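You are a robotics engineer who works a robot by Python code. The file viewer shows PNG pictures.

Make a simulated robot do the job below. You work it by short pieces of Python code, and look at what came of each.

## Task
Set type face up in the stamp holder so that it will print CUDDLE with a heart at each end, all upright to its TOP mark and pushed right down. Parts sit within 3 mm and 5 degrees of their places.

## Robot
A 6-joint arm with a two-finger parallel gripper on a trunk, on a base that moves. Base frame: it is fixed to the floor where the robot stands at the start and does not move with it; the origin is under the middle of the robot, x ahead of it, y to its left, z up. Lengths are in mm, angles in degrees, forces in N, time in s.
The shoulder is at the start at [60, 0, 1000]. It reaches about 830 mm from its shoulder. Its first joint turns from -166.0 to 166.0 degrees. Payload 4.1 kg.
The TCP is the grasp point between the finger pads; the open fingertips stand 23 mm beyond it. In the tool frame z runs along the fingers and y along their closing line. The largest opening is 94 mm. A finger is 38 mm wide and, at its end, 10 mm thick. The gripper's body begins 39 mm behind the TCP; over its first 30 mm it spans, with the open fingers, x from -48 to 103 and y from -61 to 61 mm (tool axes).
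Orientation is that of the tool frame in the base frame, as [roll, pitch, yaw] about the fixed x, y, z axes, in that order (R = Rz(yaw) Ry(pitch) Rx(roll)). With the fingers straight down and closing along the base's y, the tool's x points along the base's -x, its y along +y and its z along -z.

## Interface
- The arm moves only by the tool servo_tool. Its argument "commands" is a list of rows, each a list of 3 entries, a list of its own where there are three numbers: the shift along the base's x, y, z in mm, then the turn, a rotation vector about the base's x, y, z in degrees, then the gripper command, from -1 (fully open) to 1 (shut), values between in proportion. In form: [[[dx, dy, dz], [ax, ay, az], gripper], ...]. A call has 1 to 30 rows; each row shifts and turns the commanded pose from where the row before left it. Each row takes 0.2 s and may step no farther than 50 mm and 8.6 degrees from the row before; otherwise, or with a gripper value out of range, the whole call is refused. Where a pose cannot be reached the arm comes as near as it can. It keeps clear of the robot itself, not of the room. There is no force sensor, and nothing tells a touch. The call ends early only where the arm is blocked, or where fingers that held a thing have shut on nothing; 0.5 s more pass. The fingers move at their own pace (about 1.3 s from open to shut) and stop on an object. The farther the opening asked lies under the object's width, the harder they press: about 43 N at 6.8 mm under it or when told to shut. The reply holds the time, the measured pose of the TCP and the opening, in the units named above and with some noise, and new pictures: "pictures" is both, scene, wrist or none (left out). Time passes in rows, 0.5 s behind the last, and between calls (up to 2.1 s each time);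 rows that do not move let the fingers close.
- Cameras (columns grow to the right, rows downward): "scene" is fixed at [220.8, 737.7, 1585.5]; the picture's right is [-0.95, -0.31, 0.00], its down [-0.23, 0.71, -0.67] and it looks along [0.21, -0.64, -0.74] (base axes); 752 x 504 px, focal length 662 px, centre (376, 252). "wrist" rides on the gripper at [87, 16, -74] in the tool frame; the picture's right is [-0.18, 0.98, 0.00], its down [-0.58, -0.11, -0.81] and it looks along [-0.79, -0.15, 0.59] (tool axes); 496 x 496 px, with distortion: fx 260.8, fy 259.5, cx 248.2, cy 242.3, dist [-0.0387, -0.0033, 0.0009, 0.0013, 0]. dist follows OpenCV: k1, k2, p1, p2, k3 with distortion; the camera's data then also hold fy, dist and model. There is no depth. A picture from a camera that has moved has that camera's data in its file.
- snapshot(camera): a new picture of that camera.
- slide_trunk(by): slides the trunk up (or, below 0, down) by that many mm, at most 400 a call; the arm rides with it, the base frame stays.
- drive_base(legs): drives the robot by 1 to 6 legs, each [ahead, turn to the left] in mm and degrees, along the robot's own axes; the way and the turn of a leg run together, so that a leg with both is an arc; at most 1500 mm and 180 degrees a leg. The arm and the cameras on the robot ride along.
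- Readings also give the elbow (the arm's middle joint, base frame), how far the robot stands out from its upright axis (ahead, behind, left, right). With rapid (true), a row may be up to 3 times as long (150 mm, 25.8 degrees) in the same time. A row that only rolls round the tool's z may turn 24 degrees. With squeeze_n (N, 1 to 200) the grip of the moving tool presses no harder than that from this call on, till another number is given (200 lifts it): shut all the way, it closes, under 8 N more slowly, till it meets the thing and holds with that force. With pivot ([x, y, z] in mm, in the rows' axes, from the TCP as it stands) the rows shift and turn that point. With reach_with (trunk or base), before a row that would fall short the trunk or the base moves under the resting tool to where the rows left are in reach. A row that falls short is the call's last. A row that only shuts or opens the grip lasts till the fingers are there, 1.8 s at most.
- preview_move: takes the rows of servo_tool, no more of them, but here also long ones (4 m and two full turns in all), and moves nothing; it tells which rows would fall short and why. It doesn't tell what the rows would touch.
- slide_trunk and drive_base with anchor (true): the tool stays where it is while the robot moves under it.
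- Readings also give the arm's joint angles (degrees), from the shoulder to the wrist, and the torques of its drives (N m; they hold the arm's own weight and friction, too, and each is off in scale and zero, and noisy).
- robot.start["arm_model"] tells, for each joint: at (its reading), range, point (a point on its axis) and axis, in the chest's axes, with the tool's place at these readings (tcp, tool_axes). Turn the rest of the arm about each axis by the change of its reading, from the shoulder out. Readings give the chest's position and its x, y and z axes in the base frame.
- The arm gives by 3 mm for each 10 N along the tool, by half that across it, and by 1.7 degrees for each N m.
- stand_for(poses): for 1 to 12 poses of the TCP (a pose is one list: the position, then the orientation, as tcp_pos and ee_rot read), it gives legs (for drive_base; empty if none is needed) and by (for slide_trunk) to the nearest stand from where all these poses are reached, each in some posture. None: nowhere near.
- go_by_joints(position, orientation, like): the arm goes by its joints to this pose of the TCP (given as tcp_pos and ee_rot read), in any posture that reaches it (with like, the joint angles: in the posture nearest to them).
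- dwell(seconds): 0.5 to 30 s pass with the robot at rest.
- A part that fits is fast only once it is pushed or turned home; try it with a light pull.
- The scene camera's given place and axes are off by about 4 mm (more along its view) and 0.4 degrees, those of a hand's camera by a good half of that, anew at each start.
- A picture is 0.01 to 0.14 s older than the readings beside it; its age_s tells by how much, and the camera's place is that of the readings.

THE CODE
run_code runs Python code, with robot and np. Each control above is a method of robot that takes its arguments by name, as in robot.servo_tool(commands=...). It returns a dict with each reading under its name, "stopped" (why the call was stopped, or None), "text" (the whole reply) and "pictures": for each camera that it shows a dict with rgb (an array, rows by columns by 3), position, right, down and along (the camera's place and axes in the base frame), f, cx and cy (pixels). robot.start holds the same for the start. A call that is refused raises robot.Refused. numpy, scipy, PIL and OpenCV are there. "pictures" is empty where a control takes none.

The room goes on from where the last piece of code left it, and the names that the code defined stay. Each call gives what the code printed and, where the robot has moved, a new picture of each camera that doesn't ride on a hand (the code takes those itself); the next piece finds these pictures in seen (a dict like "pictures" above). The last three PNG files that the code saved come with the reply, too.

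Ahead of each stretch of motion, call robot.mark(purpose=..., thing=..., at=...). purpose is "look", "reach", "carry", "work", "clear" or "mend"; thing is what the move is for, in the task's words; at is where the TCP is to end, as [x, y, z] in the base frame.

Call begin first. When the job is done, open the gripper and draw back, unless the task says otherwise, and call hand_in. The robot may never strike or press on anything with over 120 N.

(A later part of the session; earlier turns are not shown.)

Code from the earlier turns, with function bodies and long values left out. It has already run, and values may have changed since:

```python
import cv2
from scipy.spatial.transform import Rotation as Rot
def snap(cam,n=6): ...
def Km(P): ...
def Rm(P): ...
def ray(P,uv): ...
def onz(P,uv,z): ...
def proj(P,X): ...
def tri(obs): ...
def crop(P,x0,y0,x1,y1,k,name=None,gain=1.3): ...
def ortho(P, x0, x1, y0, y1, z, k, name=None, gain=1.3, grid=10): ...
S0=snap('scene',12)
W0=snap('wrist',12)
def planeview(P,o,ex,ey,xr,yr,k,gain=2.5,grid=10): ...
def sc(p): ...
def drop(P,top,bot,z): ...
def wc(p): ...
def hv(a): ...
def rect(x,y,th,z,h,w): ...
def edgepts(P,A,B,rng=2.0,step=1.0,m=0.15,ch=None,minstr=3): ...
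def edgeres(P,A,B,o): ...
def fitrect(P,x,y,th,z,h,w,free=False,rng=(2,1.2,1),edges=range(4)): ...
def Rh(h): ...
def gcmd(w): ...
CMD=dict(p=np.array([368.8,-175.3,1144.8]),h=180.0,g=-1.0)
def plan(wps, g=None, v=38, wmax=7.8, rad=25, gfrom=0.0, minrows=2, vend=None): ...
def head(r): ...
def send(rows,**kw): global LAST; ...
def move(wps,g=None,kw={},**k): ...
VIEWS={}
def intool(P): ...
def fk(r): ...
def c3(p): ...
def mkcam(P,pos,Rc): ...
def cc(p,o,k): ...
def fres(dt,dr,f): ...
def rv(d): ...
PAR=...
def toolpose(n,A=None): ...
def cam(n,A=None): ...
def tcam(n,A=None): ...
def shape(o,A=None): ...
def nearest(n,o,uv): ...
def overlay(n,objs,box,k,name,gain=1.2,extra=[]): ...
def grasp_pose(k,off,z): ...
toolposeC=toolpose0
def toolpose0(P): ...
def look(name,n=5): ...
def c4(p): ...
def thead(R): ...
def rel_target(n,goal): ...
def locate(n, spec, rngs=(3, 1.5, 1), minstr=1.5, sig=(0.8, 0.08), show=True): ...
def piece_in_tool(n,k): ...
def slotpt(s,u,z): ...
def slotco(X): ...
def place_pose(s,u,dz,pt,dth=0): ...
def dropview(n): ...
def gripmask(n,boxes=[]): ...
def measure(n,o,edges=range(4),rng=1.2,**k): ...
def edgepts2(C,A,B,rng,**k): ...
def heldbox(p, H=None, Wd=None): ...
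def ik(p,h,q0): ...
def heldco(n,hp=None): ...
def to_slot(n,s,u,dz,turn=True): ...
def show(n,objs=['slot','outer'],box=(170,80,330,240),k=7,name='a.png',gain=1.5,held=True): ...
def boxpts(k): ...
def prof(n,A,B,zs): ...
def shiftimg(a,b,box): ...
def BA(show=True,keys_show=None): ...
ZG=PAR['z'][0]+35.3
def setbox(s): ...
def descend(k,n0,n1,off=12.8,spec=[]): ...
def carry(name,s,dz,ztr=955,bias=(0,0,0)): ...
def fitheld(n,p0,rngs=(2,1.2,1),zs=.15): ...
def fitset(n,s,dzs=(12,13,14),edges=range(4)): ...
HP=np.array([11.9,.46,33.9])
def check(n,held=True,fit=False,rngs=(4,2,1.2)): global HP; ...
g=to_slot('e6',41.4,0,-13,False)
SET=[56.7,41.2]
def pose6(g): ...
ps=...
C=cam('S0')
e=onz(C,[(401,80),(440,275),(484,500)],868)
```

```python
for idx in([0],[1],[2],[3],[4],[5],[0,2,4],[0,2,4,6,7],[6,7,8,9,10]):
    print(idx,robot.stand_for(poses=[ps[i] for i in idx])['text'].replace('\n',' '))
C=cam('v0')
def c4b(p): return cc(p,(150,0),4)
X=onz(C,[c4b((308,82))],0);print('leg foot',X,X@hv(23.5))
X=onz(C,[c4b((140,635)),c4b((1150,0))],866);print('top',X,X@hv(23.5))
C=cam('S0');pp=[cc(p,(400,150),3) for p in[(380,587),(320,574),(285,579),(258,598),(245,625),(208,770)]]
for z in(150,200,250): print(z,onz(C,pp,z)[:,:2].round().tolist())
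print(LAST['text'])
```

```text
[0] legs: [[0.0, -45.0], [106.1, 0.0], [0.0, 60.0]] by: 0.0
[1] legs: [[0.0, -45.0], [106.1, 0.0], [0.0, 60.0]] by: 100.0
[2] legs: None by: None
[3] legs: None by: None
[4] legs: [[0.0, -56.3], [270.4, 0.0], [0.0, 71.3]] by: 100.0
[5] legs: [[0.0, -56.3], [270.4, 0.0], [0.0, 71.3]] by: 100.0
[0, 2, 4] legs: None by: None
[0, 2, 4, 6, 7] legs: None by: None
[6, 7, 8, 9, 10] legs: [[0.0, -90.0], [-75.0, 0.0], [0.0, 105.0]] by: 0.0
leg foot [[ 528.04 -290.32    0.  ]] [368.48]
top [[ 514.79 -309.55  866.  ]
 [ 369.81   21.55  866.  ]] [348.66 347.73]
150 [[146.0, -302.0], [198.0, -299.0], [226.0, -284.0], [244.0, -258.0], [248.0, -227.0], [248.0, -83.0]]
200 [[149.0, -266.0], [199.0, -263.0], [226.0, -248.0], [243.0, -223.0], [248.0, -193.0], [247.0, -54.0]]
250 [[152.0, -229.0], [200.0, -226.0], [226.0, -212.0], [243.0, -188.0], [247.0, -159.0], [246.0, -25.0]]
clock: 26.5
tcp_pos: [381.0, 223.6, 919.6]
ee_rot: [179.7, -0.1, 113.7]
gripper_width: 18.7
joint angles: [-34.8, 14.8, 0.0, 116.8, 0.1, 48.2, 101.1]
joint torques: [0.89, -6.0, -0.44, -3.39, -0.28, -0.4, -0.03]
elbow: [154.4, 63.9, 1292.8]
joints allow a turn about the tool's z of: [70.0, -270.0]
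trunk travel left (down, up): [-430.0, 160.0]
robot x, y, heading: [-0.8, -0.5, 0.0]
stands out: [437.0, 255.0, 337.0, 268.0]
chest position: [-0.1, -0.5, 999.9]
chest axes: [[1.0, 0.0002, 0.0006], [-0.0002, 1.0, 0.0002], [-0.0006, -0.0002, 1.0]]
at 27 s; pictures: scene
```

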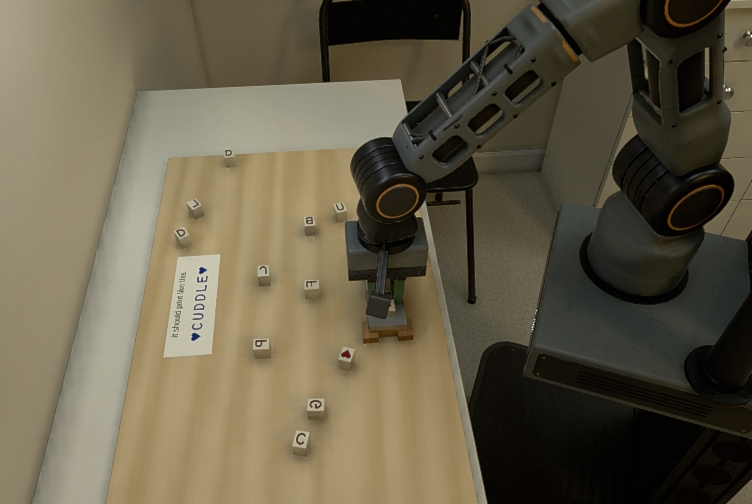

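```python
def release(name,w=32):
    dz=max(0,toolpose0(VIEWS[list(VIEWS)[-1]])[0][2]-CMD['p'][2]-1.2);b=-.35*hv(113.5)
    robot.mark(purpose='clear',thing=name,at=[*CMD['p'][:2],955])
    send([[[b[0],b[1],dz/2],[0,0,0],1.0],[[b[0],b[1],dz/2],[0,0,0],1.0],[[0,0,0],[0,0,0],gcmd(w)]])
release('E type piece')
move([(*CMD['p'][:2],948,CMD['h']),(CMD['p'][0]+18,CMD['p'][1]-6,965,CMD['h']-3)],v=20,rad=10)
check('e8',held=False);fitset('e8',56.7);fitset('e8',41.2)
robot.mark(purpose='reach',thing='L type piece',at=list(grasp_pose('L',12.8,ZG)[:3]))
r=robot.drive_base(legs=[[65,23]],anchor=True);print(r['text']);LAST=r
P=look('b1');crop(P,100,0,400,280,4,'a.png');
```

```text
t 27.6 cmd [380.52 223.4  917.8 ] 113.3 tcp [380.3, 222.6, 917.0] [-179.9, -0.2, 113.6] h 113.60 w 31.6 stop None 
   q [-34.8, 14.9, 0.0, 116.9, 0.2, 48.4, 101.1] tq [-0.36, -11.05, -0.44, -6.28, -0.17, 0.12, 0.03] chest [0.8, 0.2, 998.7]
t 29.1 cmd [398.52 217.4  965.  ] 110.3 tcp [398.9, 217.7, 964.7] [179.8, -0.1, 110.4] h 110.40 w 31.6 stop None 
   q [-32.6, 12.1, 0.0, 111.3, 0.2, 56.5, 102.1] tq [-0.19, -10.89, -0.46, -6.87, -0.17, 0.05, 0.03] chest [0.8, 0.2, 998.7]
e8 d [0.14 0.19 0.99 0.01 0.01 0.02] rms 0.15 tcp [398.29 216.59 965.23] fk-cmd [-0.37 -1.   -0.76]
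12 [56.49 -0.22] (array([369.46, 247.23,  23.61,  19.65,  15.86]), np.float64(0.13524170603957494), [29, 24, 26, 25])
13 [56.83  0.02] (array([369.54, 247.63,  23.61,  19.5 ,  15.75]), np.float64(0.13524699265917955), [29, 24, 26, 25])
14 [57.17  0.26] (array([369.63, 248.04,  23.61,  19.36,  15.63]), np.float64(0.13524580889472562), [29, 24, 26, 25])
12 [41.26 -0.21] (array([375.54, 233.26,  23.49,  19.81,  14.6 ]), np.float64(0.11533208981635128), [27, 19, 23, 19])
13 [41.71  0.04] (array([375.58, 233.77,  23.48,  19.66,  14.49]), np.float64(0.1149385141924595), [27, 19, 23, 19])
14 [42.16  0.28] (array([375.62, 234.28,  23.48,  19.51,  14.38]), np.float64(0.11489264244853022), [27, 19, 23, 19])
clock: 33.5
tcp_pos: [397.4, 216.7, 965.4]
ee_rot: [179.9, 0.0, 110.3]
gripper_width: 31.6
joint angles: [-9.8, 0.7, 0.0, 125.5, 0.0, 53.7, 102.6]
joint torques: [-0.71, -8.48, -0.47, -6.62, -0.15, 0.14, 0.03]
elbow: [150.1, 57.1, 1311.6]
trunk travel left (down, up): [-430.0, 160.0]
robot x, y, heading: [59.2, 15.5, 23.2]
stands out: [438.0, 260.0, 282.0, 268.0]
chest position: [63.0, 12.3, 1000.4]
chest axes: [[0.9191, 0.3941, 0.0], [-0.3941, 0.9191, -0.0001], [-0.0001, 0.0001, 1.0]]
at 33 s; pictures: scene, a.png
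```

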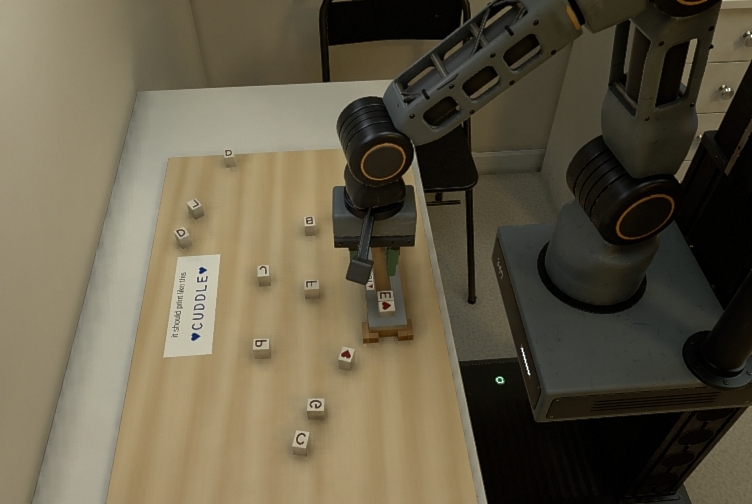

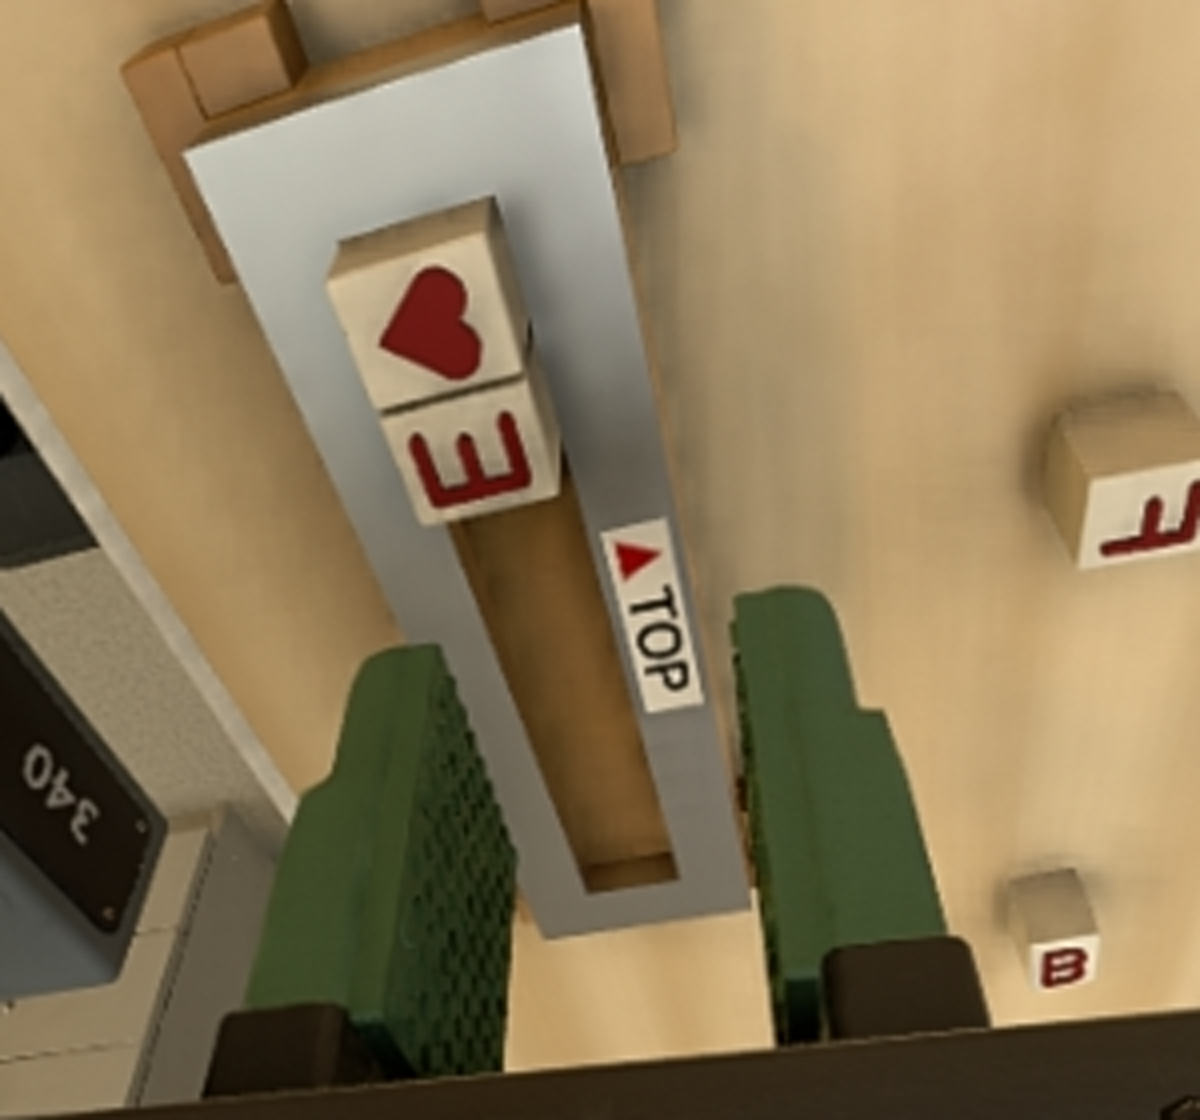

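```python
def fk2(r):
    t,e=fk({'joint angles':r['joint angles'],'chest position':np.zeros(3)});A=np.array(r['chest axes']).T;u,_,v=np.linalg.svd(A);A=u@v
    return A@t+r['chest position'],A@Rot.from_euler('xyz',e,degrees=True).as_matrix()
for P in VIEWS.values():
    if 'r' in P and P is not VIEWS['b1']: toolpose0(P)
def toolpose0(P):
    if 'fk' not in P: P['fk']=fk2(P['r'])
    return P['fk']
print(toolpose0(VIEWS['b1'])[0],toolposeC(VIEWS['b1'])[0])
gripmask('b1',[proj(cam('b1'),setbox(s)) for s in SET]);locate('b1',[('outer',[0,1,3])],rngs=(6,),sig=(3,.2));locate('b1',[('outer',[0,1,3]),('slot',[1,2,3])],rngs=(2,1.2),sig=(3,.2))
fitset('b1',56.7);fitset('b1',41.2)
assert np.abs(PAR['vb1'][:3]).max()<4
def goto_piece(k,name,n,z=925,off=12.8,via=[],bias=(0,0,0)):
    g=grasp_pose(k,off,z);g=(*(np.array(g[:3])+bias),g[3])
    robot.mark(purpose='reach',thing=name,at=[g[0],g[1],ZG])
    wps=via+[(g[0],g[1],950,g[3]),g]
    rows,_,_=plan(wps,rad=20);t=robot.preview_move(commands=rows)['text'];print(len(rows),t);assert 'every row' in t
    send(rows);look(n);gripmask(n)
    overlay(n,[k,'_'+k],(130,20,370,240),5,'a.png')
goto_piece('L','L type piece','l1',z=927)
```

```text
[397.86 217.67 965.49] [397.83 218.46 963.4 ]
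b1 d [-0.45 -0.26  0.11 -0.02 -0.04  0.18] rms 0.96 tcp [397.4  217.41 965.6 ] fk-cmd [-0.66  0.26  0.49]
b1 d [-0.65 -0.54 -0.45 -0.01  0.   -0.05] rms 0.13 tcp [397.21 217.13 965.04] fk-cmd [-0.66  0.26  0.49]
12 [56.47 -0.21] (array([369.48, 247.22,  23.45,  19.63,  15.86]), np.float64(0.12292308413052741), [29, 24, 26, 25])
13 [56.82  0.03] (array([369.56, 247.63,  23.45,  19.48,  15.75]), np.float64(0.12292514023694141), [29, 24, 26, 25])
14 [57.17  0.27] (array([369.64, 248.05,  23.45,  19.34,  15.63]), np.float64(0.1229254355105713), [29, 24, 26, 25])
12 [41.22 -0.18] (array([375.58, 233.23,  23.47,  19.72,  14.65]), np.float64(0.10659016535428763), [26, 19, 23, 19])
13 [41.68  0.06] (array([375.61, 233.75,  23.47,  19.57,  14.54]), np.float64(0.10655111523685427), [26, 19, 23, 19])
14 [42.14  0.29] (array([375.64, 234.27,  23.47,  19.42,  14.43]), np.float64(0.10652370136718009), [26, 19, 23, 19])
12 every row is in reach
t 36.2 cmd [695.19 135.46 927.  ] 55.31 tcp [694.6, 135.6, 925.0] [-180.0, -0.1, 55.6] h 55.60 w 31.6 stop None 
   q [13.5, 47.7, 0.0, 62.1, 0.2, 70.0, 134.0] tq [-0.48, -19.9, -0.44, -7.26, -0.18, -0.07, -0.01] chest [63.1, 12.4, 1000.4]
at 36 s; pictures: scene, a.png
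```

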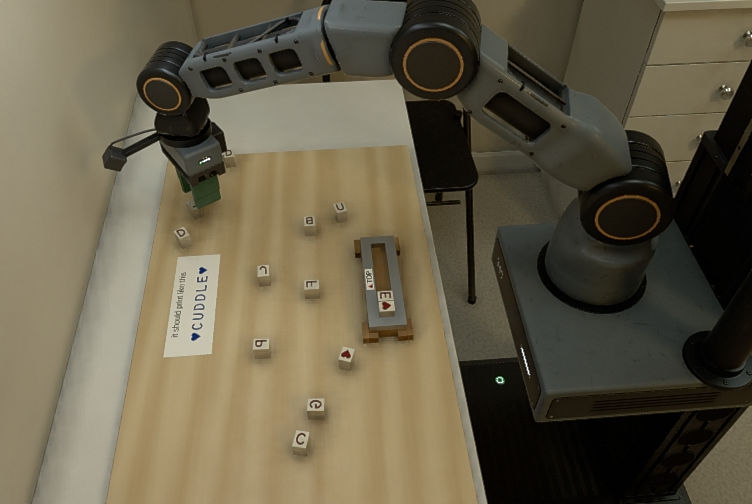

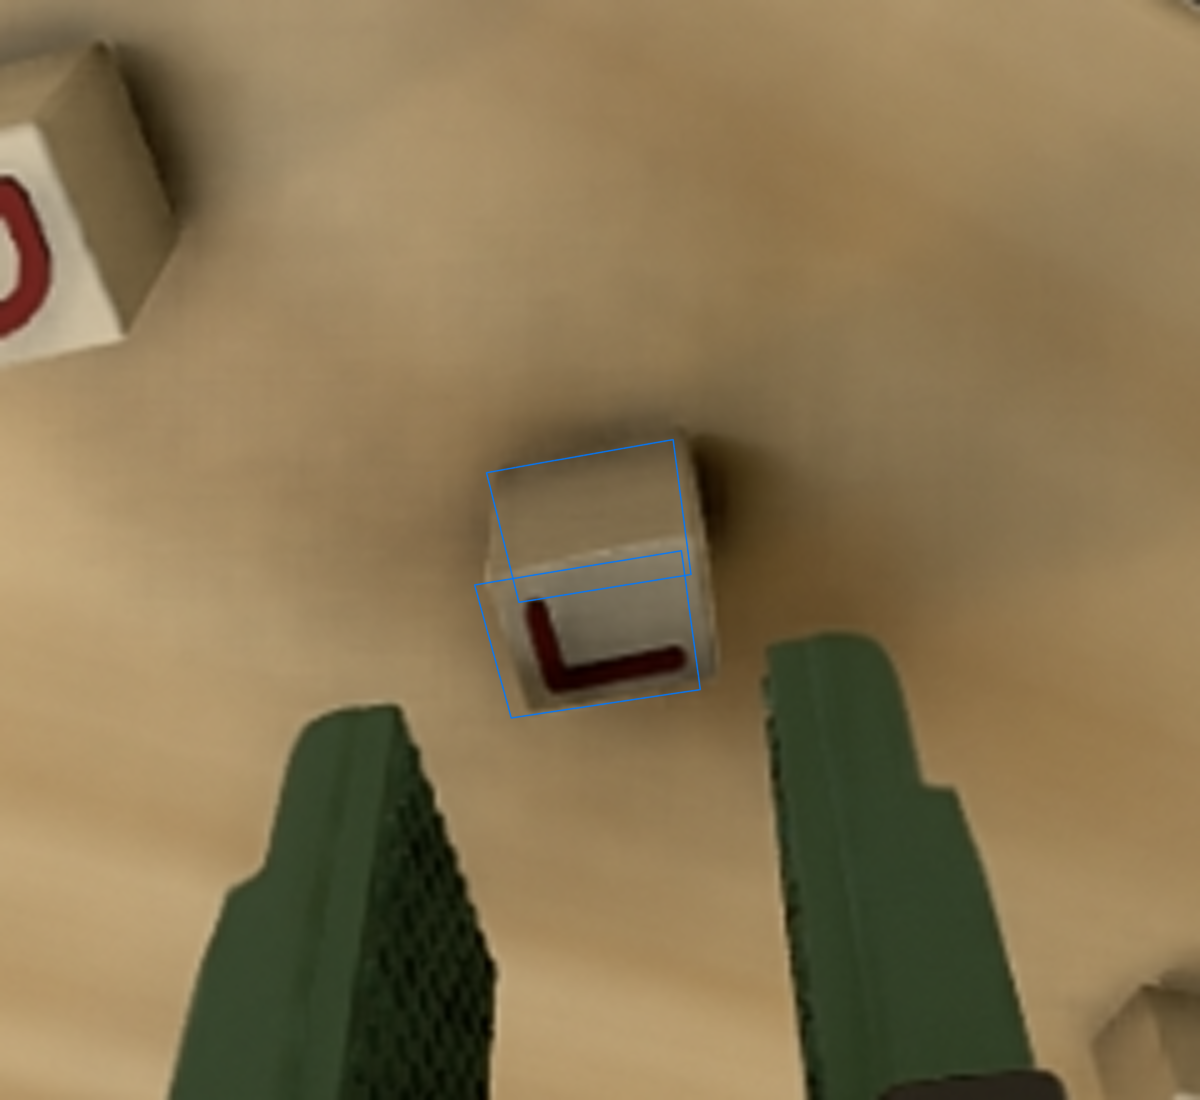

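```python
def setpiece(k,n,corners,box=(130,20),kk=5):
    C=cam(n);X=onz(C,[cc(p,box,kk) for p in corners],PAR['z'][0]+PAR['z'][3])  # near-left, near-right, far-right, far-left
    u=(X[1]-X[0]+X[2]-X[3])/2;l=(X[0]-X[3]+X[1]-X[2])/2;th=np.degrees(np.arctan2(u[1],u[0]));old=PAR['p'+k].copy()
    th=old[2]+(th-old[2]+180)%360-180
    r=fitrect(C,*X.mean(0)[:2],th,X[0,2],19.6,15.4,rng=(1,.8))
    PAR['p'+k]=(np.r_[X.mean(0)[:2],th]+r[0])/2
    print(k,old,'->',X.mean(0),th,'size',np.linalg.norm(u),np.linalg.norm(l),'edge fit',r,piece_in_tool(n,k))
def track(n0,n1,k):
    # locate view n1 by aligning the piece's face (letter) with view n0
    x,y,th=PAR['p'+k];z=PAR['z'][0]+PAR['z'][3]+1.0;PAR['v'+n1]=PAR.get('v'+n0,np.zeros(6)).copy()
    def face(n,m):
        im=planeview(cam(n),[x,y,z],hv(th),hv(th+90),(-8-m,8+m),(-6.5-m,6.5+m),6,gain=1,grid=0).astype(np.float32)
        return ((im[...,0]-im[...,1])/(im[...,0]+im[...,1]+8)).astype(np.float32)
    a=face(n0,0);b=face(n1,5);m=cv2.matchTemplate(b,a,cv2.TM_CCOEFF_NORMED);_,v,_,loc=cv2.minMaxLoc(m)
    d=np.array(loc)/6-5;PAR['v'+n1][:3]-=d[0]*hv(th)+d[1]*hv(th+90);print('track',round(v,2),d)
def descend(k,n0,n1,off=13):
    move([rel_target(n0,grasp_pose(k,off,ZG))],v=10)
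    look(n1);gripmask(n1);track(n0,n1,k)
    pt,dth=piece_in_tool(n1,k);print('in tool',pt,dth);overlay(n1,[k,'_'+k],(170,90,330,230),6,'b.png',gain=1.6);return pt
setpiece('L','l1',[(489,573),(697,538),(717,678),(527,709)])
pt=descend('L','l1','l2')
```

```text
L [702.48 145.98 -34.69] -> [704.42 145.73 890.56] -34.19636343273143 size 19.55720056048545 15.449597100372069 edge fit (array([704.08, 145.64, -31.93]), np.float64(0.3689111529251935), [7, 18, 22, 12]) (array([13.78,  1.76, 57.48]), np.float64(1.3123819214121681))
t 37.5 cmd [697.49 135.15 904.89] 56.63 tcp [697.5, 134.5, 904.1] [-180.0, -0.2, 56.4] h 56.40 w 31.6 stop None 
   q [13.7, 49.8, 0.0, 62.3, 0.1, 67.8, 133.0] tq [-0.43, -20.01, -0.43, -7.16, -0.12, -0.07, 0.03] chest [63.1, 12.3, 1000.3]
track 0.98 [ 0.5  -0.33]
in tool [13.49 -1.2  34.82] 0.4820327695571791
at 38 s; pictures: scene, b.png
```

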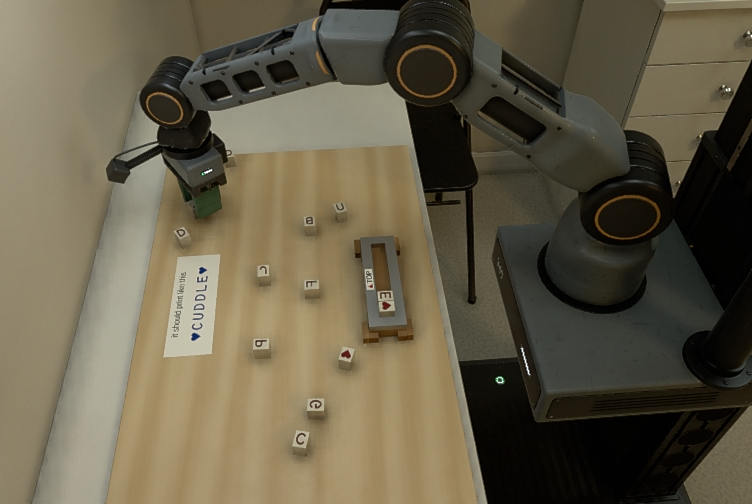

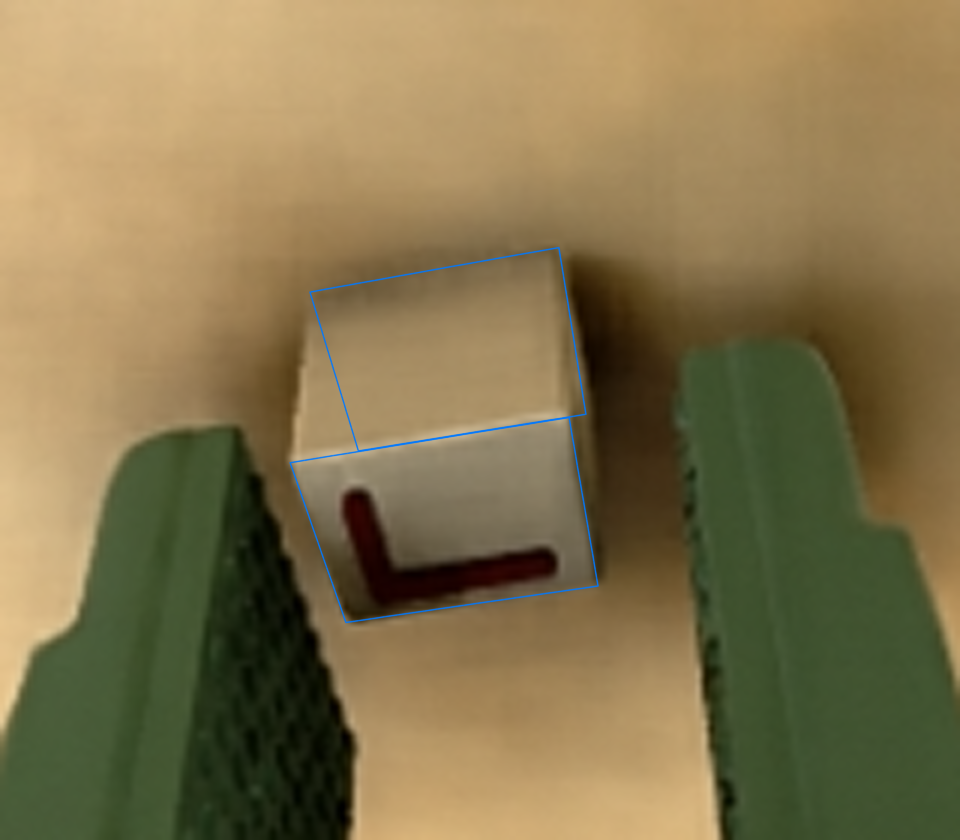

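```python
def grip_carry(pt,name,s,n,dz=3.0,ztr=958,via=[]):
    global HP
    r=send([[[0,0,0],[0,0,0],1.0]]);assert 17<r['gripper_width']<20.5
    look(n+'g');HP=np.array([pt[0],.3,pt[2]]);hp=fitheld(n+'g',HP)
    g=place_pose(s,0,dz,HP)
    robot.mark(purpose='carry',thing=name,at=[*(np.array(g[:2])+5*hv(113.5)[:2]),921])
    r=move([(*CMD['p'][:2],ztr,CMD['h'])]+via+[(g[0],g[1],ztr,g[3]),g],rad=18)
    check(n);hp=fitheld(n,HP);HP=np.array([(HP[0]+hp[0]-.3)/2,hp[1]-.2,HP[2]]);s=heldco(n);show(n,box=(160,30,340,240),k=6);return s
def check(n,held=True,fit=False,rngs=(4,2,1.2)):
    global HP
    P=look(n);PAR['v'+n]=np.array([-.5,-.4,-.3,0,0,0]);gripmask(n,([proj(tcam(n),heldbox(HP))] if held else [])+[proj(cam(n),setbox(s)) for s in SET])
    locate(n,[('outer',[0,1,3])],rngs=rngs[:1],sig=(1.5,.1),show=False)
    locate(n,[('outer',[0,1,2,3]),('slot',[1,2,3])],rngs=rngs[1:],sig=(1.5,.1))
    if held: return heldco(n)
s=grip_carry(pt,'L type piece',20.5,'l4')
```

```text
t 38.5 cmd [697.49 135.15 904.89] 56.63 tcp [697.5, 134.6, 904.0] [-180.0, -0.2, 56.4] h 56.40 w 18.8 stop None 
   q [13.7, 49.8, 0.0, 62.3, 0.1, 67.8, 133.0] tq [-0.18, -19.56, -0.46, -7.42, -0.12, 0.04, -0.01] chest [63.0, 12.3, 1000.4]
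held [13.37  0.06 34.77] rms 0.44 [(27, 0.61), (11, 0.29), (5, -0.23), (26, 0.02)]
t 41.5 cmd [389.09 201.81 931.96] 113.46 tcp [386.2, 202.4, 931.4] [-180.0, -0.2, 113.6] h 113.60 w 18.8 stop None 
   q [-8.4, 1.5, 0.0, 131.2, 0.4, 47.3, 97.7] tq [-0.04, -7.89, -0.41, -6.52, -0.12, 0.11, 0.02] chest [63.1, 12.4, 1000.4]
l4 d [-0.57 -0.66 -0.27  0.    0.01  0.03] rms 0.16 tcp [386.79 201.95 932.48] fk-cmd [-1.72  0.8   0.79]
piece in slot coords [21.72 -2.12  3.59] dyaw 0.19 tilt [ 0.29 -0.05]
held [14.67  0.54 34.77] rms 0.70 [(2, 1.16), (11, 0.22), (11, -0.5), (25, 0.05)]
piece in slot coords [22.16 -2.08  3.59] dyaw 0.19 tilt [ 0.29 -0.05]
at 42 s; pictures: scene, a.png
```

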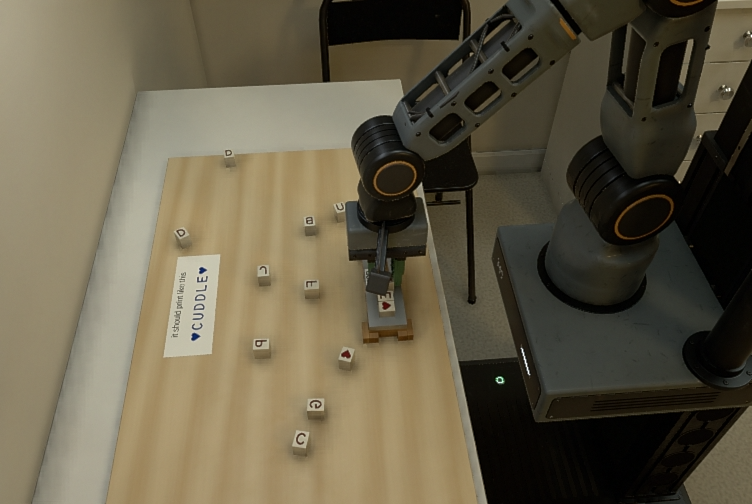

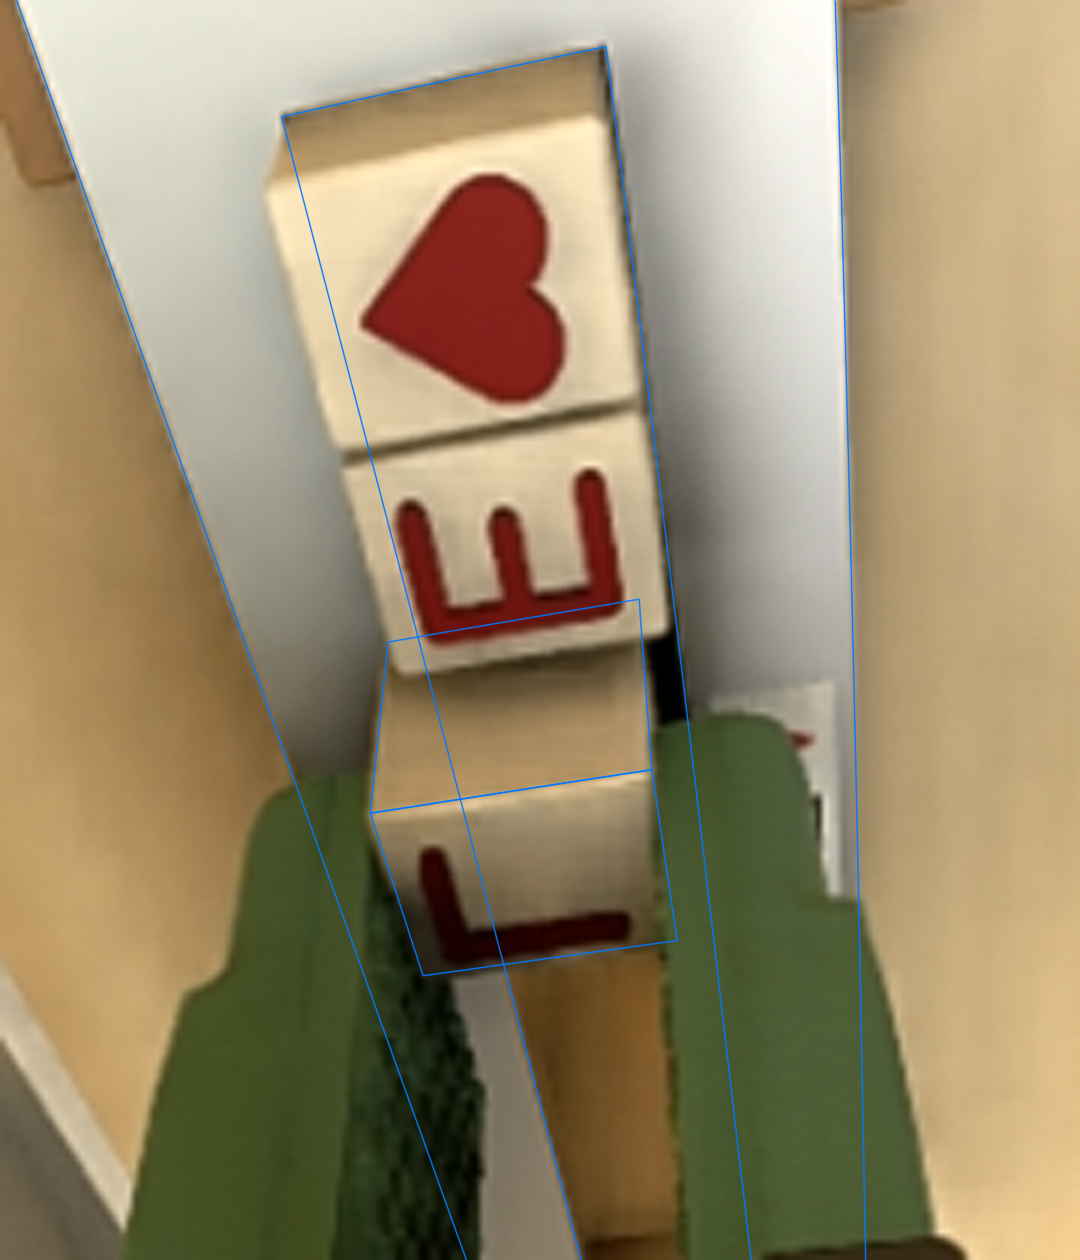

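```python
def enter(n0,pre,s0,sgoal,gain=.75):
    move([to_slot(n0,sgoal,s0[1]*(1-gain),.9)],v=5)
    n=pre+'5';s=check(n);show(n,box=(160,30,340,240),k=6,name='b.png')
    if abs(s[1])>1.3: return n,s
    move([to_slot(n,sgoal,0,min(s[2]-.4,.2),False),to_slot(n,sgoal+.5,0,-4.2,False)],v=2.4,rad=.5)
    n=pre+'6';s=check(n);show(n,box=(160,30,340,240),k=6);print('slip',shiftimg(n0,n,(232,170,266,192)));return n,s
n,s=enter('l4','l',s,23)
```

```text
t 42.8 cmd [390.18 203.2  929.26] 113.27 tcp [389.5, 204.1, 929.9] [180.0, -0.2, 113.0] h 113.00 w 18.8 stop None 
   q [-8.4, 2.1, 0.0, 130.9, 0.3, 46.9, 98.2] tq [-0.66, -8.11, -0.44, -6.3, -0.18, 0.05, 0.01] chest [63.0, 12.3, 1000.4]
l5 d [-0.94 -0.5  -0.6   0.02  0.01  0.  ] rms 0.16 tcp [388.59 203.12 930.3 ] fk-cmd [-0.65  0.42  1.63]
piece in slot coords [22.49  0.22  1.4 ] dyaw -0.27 tilt [0.25 0.07]
t 43.8 cmd [389.58 204.04 923.66] 113.27 tcp [388.5, 203.7, 923.3] [179.9, -0.2, 113.0] h 113.00 w 18.8 stop None 
   q [-8.7, 2.8, 0.0, 131.4, 0.3, 45.7, 98.6] tq [-0.18, -7.86, -0.47, -6.37, -0.04, 0.15, -0.04] chest [63.1, 12.4, 1000.4]
l6 d [-0.36 -0.63 -0.33  0.01  0.01  0.  ] rms 0.13 tcp [387.94 204.22 924.28] fk-cmd [-1.28  0.81  0.95]
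piece in slot coords [23.76  0.08 -4.62] dyaw -0.38 tilt [0.24 0.06]
slip (0.9942326148466075, array([-0.04,  0.01]))
at 44 s; pictures: scene, b.png, a.png
```

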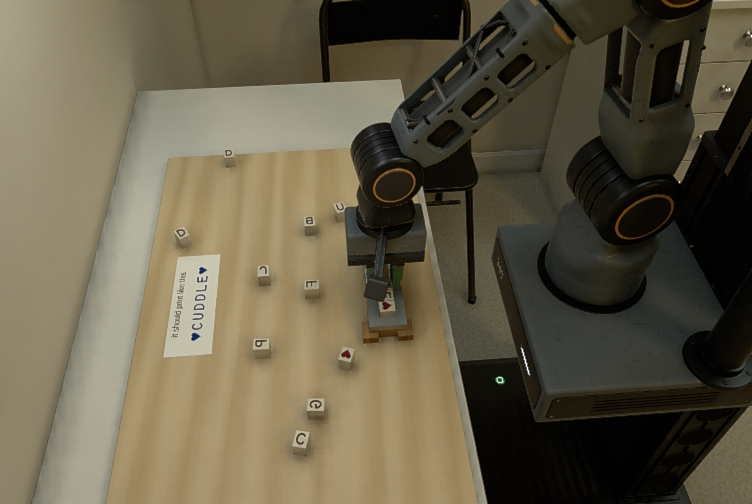

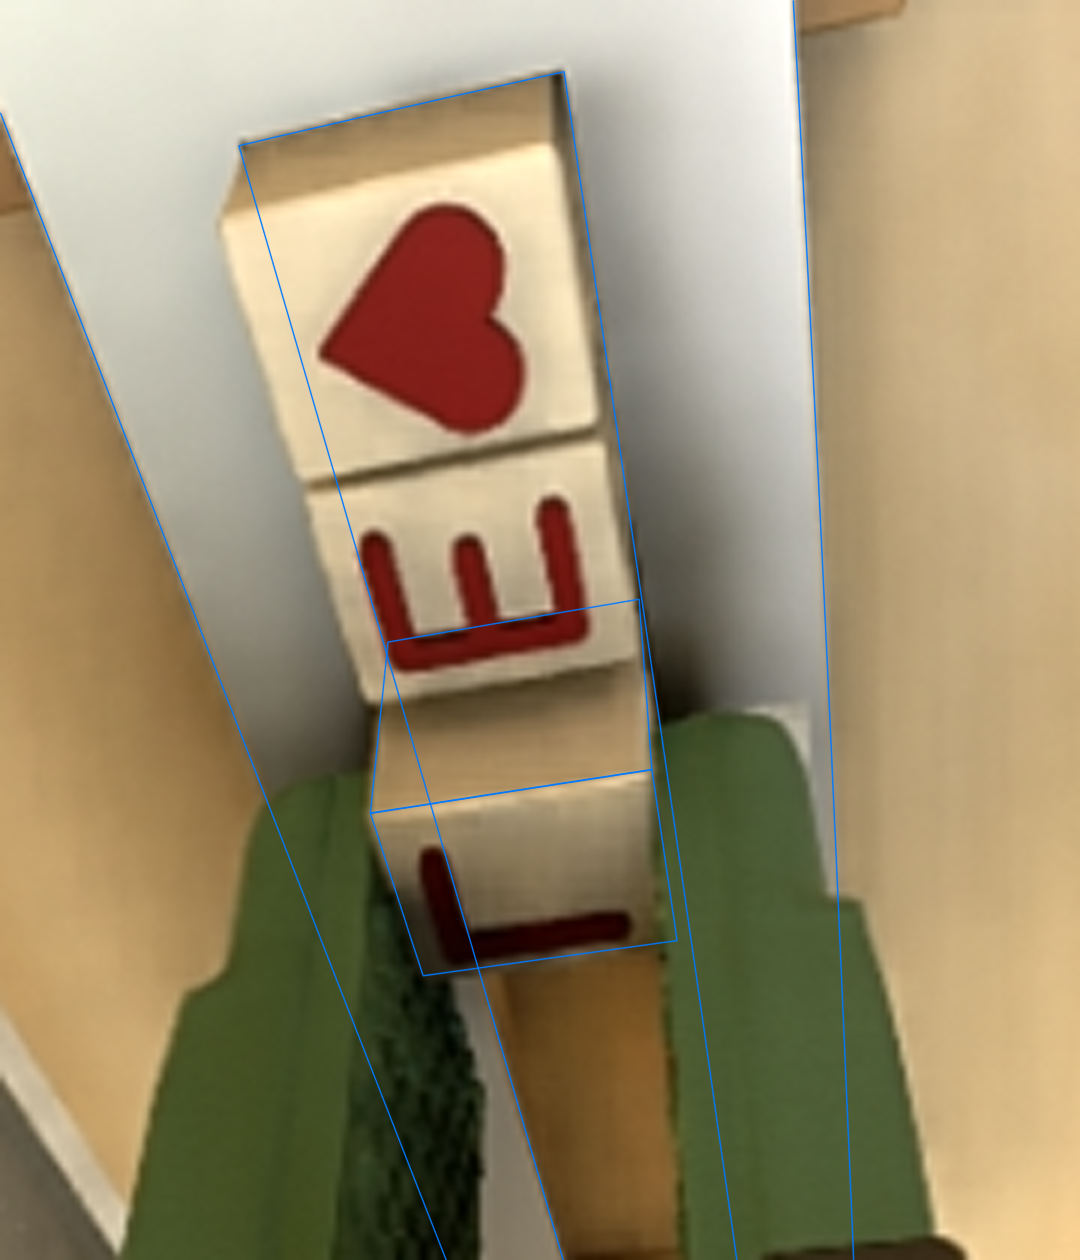

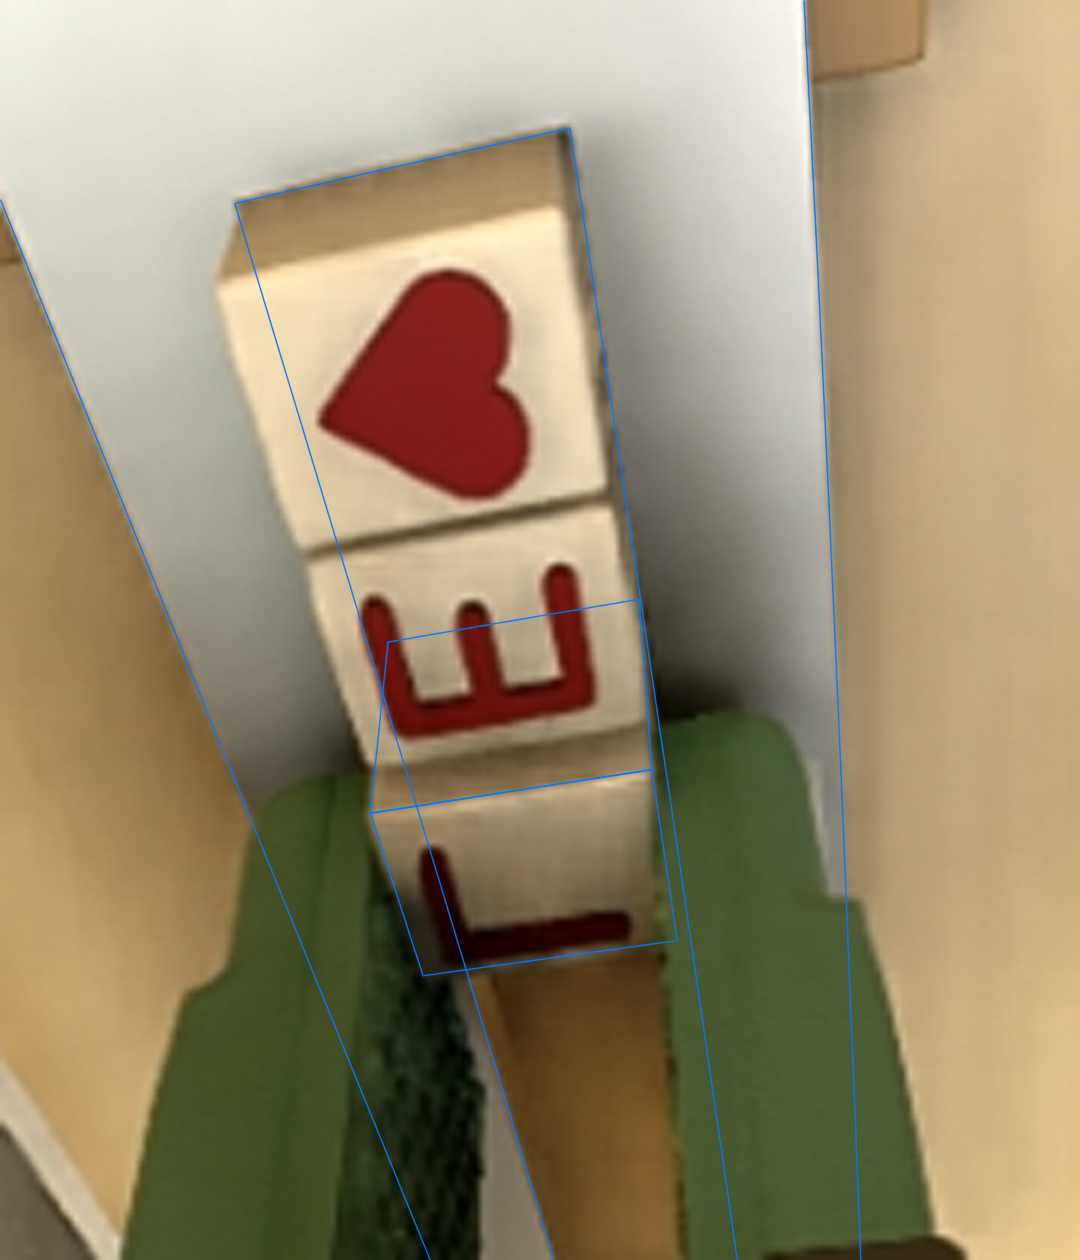

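```python
def seat(n,pre,name,sgoal):
    g=to_slot(n,sgoal,0,-12.5,False)
    robot.mark(purpose='work',thing=name,at=[g[0],g[1],920.5])
    move([to_slot(n,sgoal,0,-6.3,False),g],v=3.2,rad=1)
    m=pre+'7';s=check(m,rngs=(5,2,1.2));print('slip',shiftimg(n,m,(232,170,266,192)));show(m,box=(160,30,340,240),k=6);crop(VIEWS[m],190,80,310,220,8,'b.png',gain=1.4);return s
s=seat(n,'l','L type piece',25.5)
```

```text
t 45.1 cmd [388.81 205.61 915.78] 113.27 tcp [387.3, 207.0, 919.3] [180.0, -0.5, 113.1] h 113.10 w 18.8 stop None 
   q [-8.8, 3.6, 0.0, 131.6, 0.6, 44.7, 98.4] tq [-0.34, -4.78, -0.46, -3.48, 0.01, -0.06, -0.03] chest [62.6, 11.9, 1000.5]
l7 d [-0.37 -0.11  0.23  0.01  0.01 -0.01] rms 0.13 tcp [387.4  205.61 919.85] fk-cmd [-1.04  0.11  3.84]
piece in slot coords [25.37  0.13 -8.99] dyaw -0.32 tilt [0.46 0.07]
slip (0.9972231946338612, array([ 0.02, -0.04]))
at 45 s; pictures: scene, a.png, b.png
```

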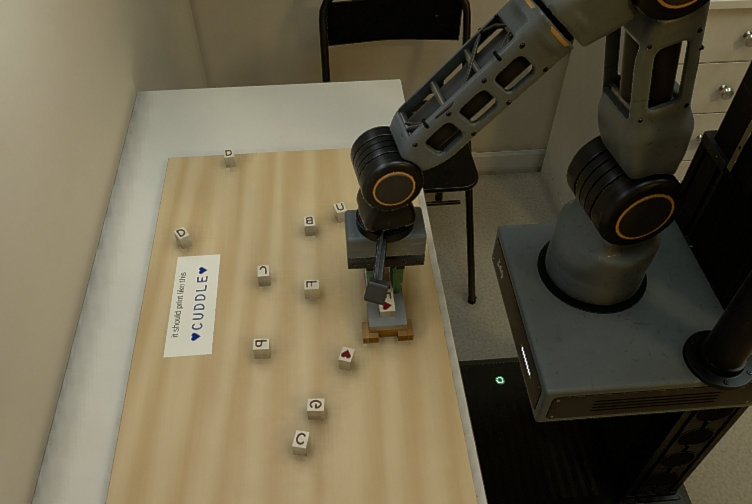

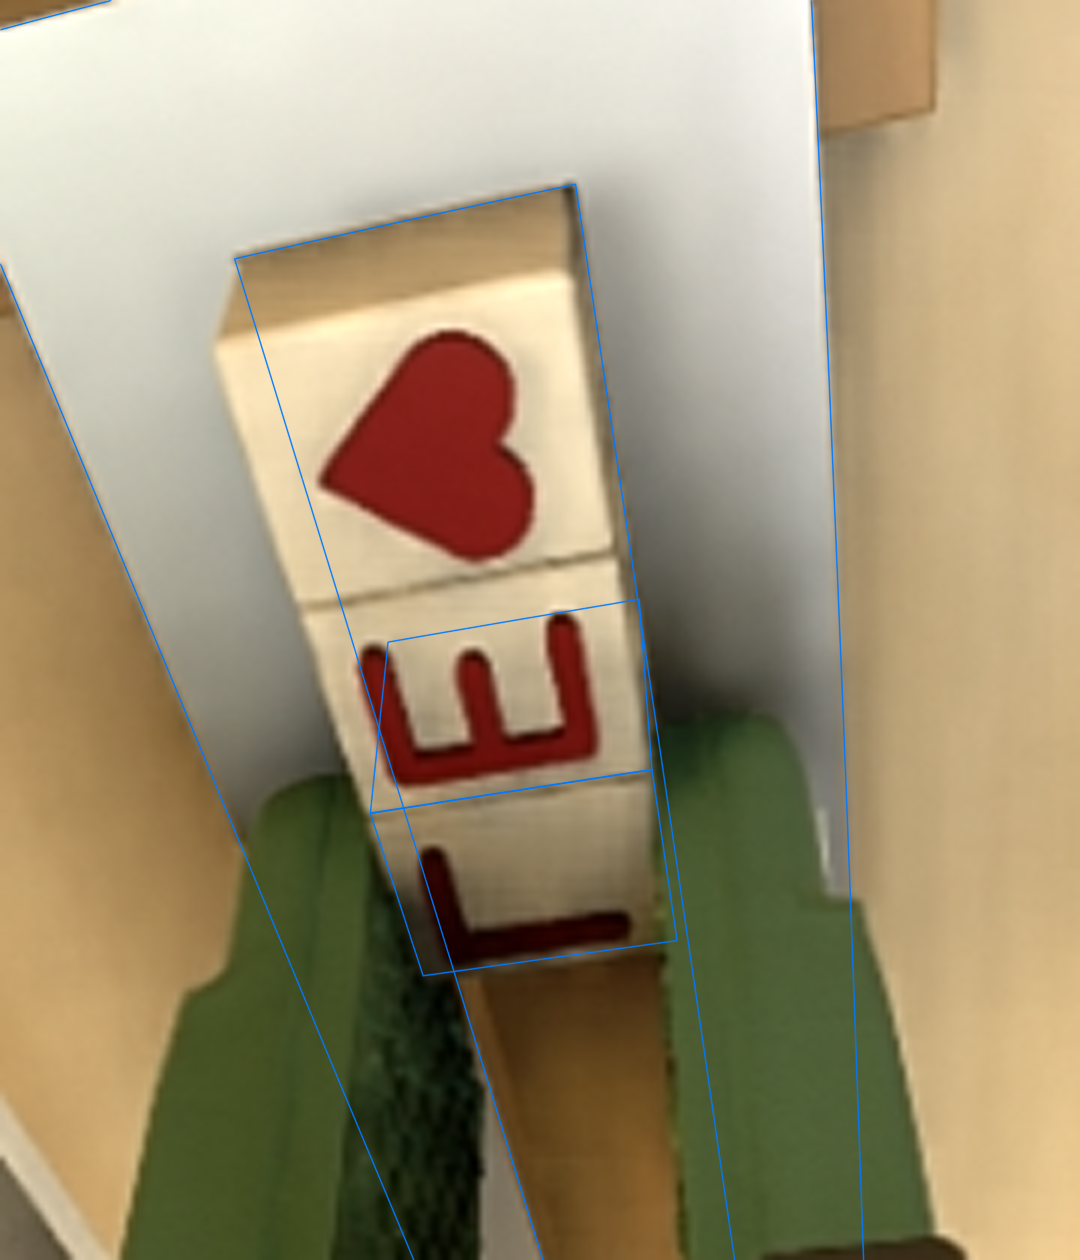

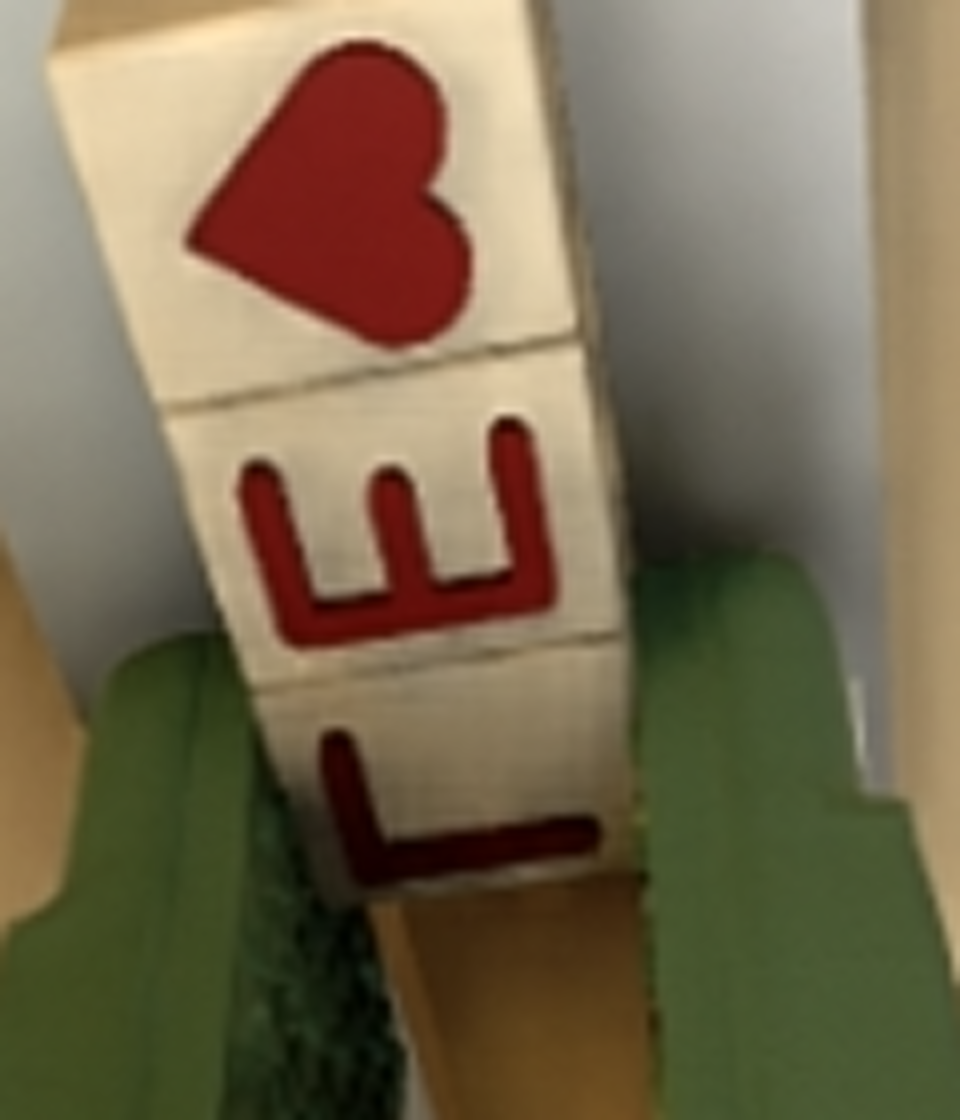

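```python
SET=[56.7,41.1,25.4]
def release(name,w=32):
    dz=max(0,toolpose0(VIEWS[list(VIEWS)[-1]])[0][2]-CMD['p'][2]-1.0)
    robot.mark(purpose='clear',thing=name,at=[*CMD['p'][:2],955])
    send([[[0,0,dz],[0,0,0],1.0],[[0,0,0],[0,0,0],gcmd(w)]])
release('L type piece')
PAR['pD2'][:2]+=[1.3,0];PAR['pD1'][:2]+=[1.3,0]
goto_piece('D2','D type piece','d1',z=926,via=[(*CMD['p'][:2],958,CMD['h'])]);crop(VIEWS['d1'],130,20,370,240,5,'b.png',gain=1.5);
```

```text
t 46.0 cmd [388.81 205.61 918.62] 113.27 tcp [385.5, 207.1, 917.2] [180.0, 0.0, 113.1] h 113.10 w 31.5 stop None 
   q [-9.2, 3.6, 0.0, 131.9, 0.0, 44.5, 99.3] tq [-0.54, -8.08, -0.47, -6.06, -0.19, 0.09, 0.03] chest [63.0, 12.3, 1000.2]
20 every row is in reach
t 50.3 cmd [698.86 215.5  926.  ] 234.45 tcp [696.8, 214.2, 926.4] [179.8, -0.2, -125.8] h 234.20 w 31.5 stop None 
   q [6.1, 53.6, 0.0, 51.6, 0.0, 75.1, -37.0] tq [-0.97, -19.84, -0.43, -7.52, -0.16, 0.02, 0.03] chest [63.1, 12.3, 1000.3]
at 50 s; pictures: scene, a.png, b.png
```

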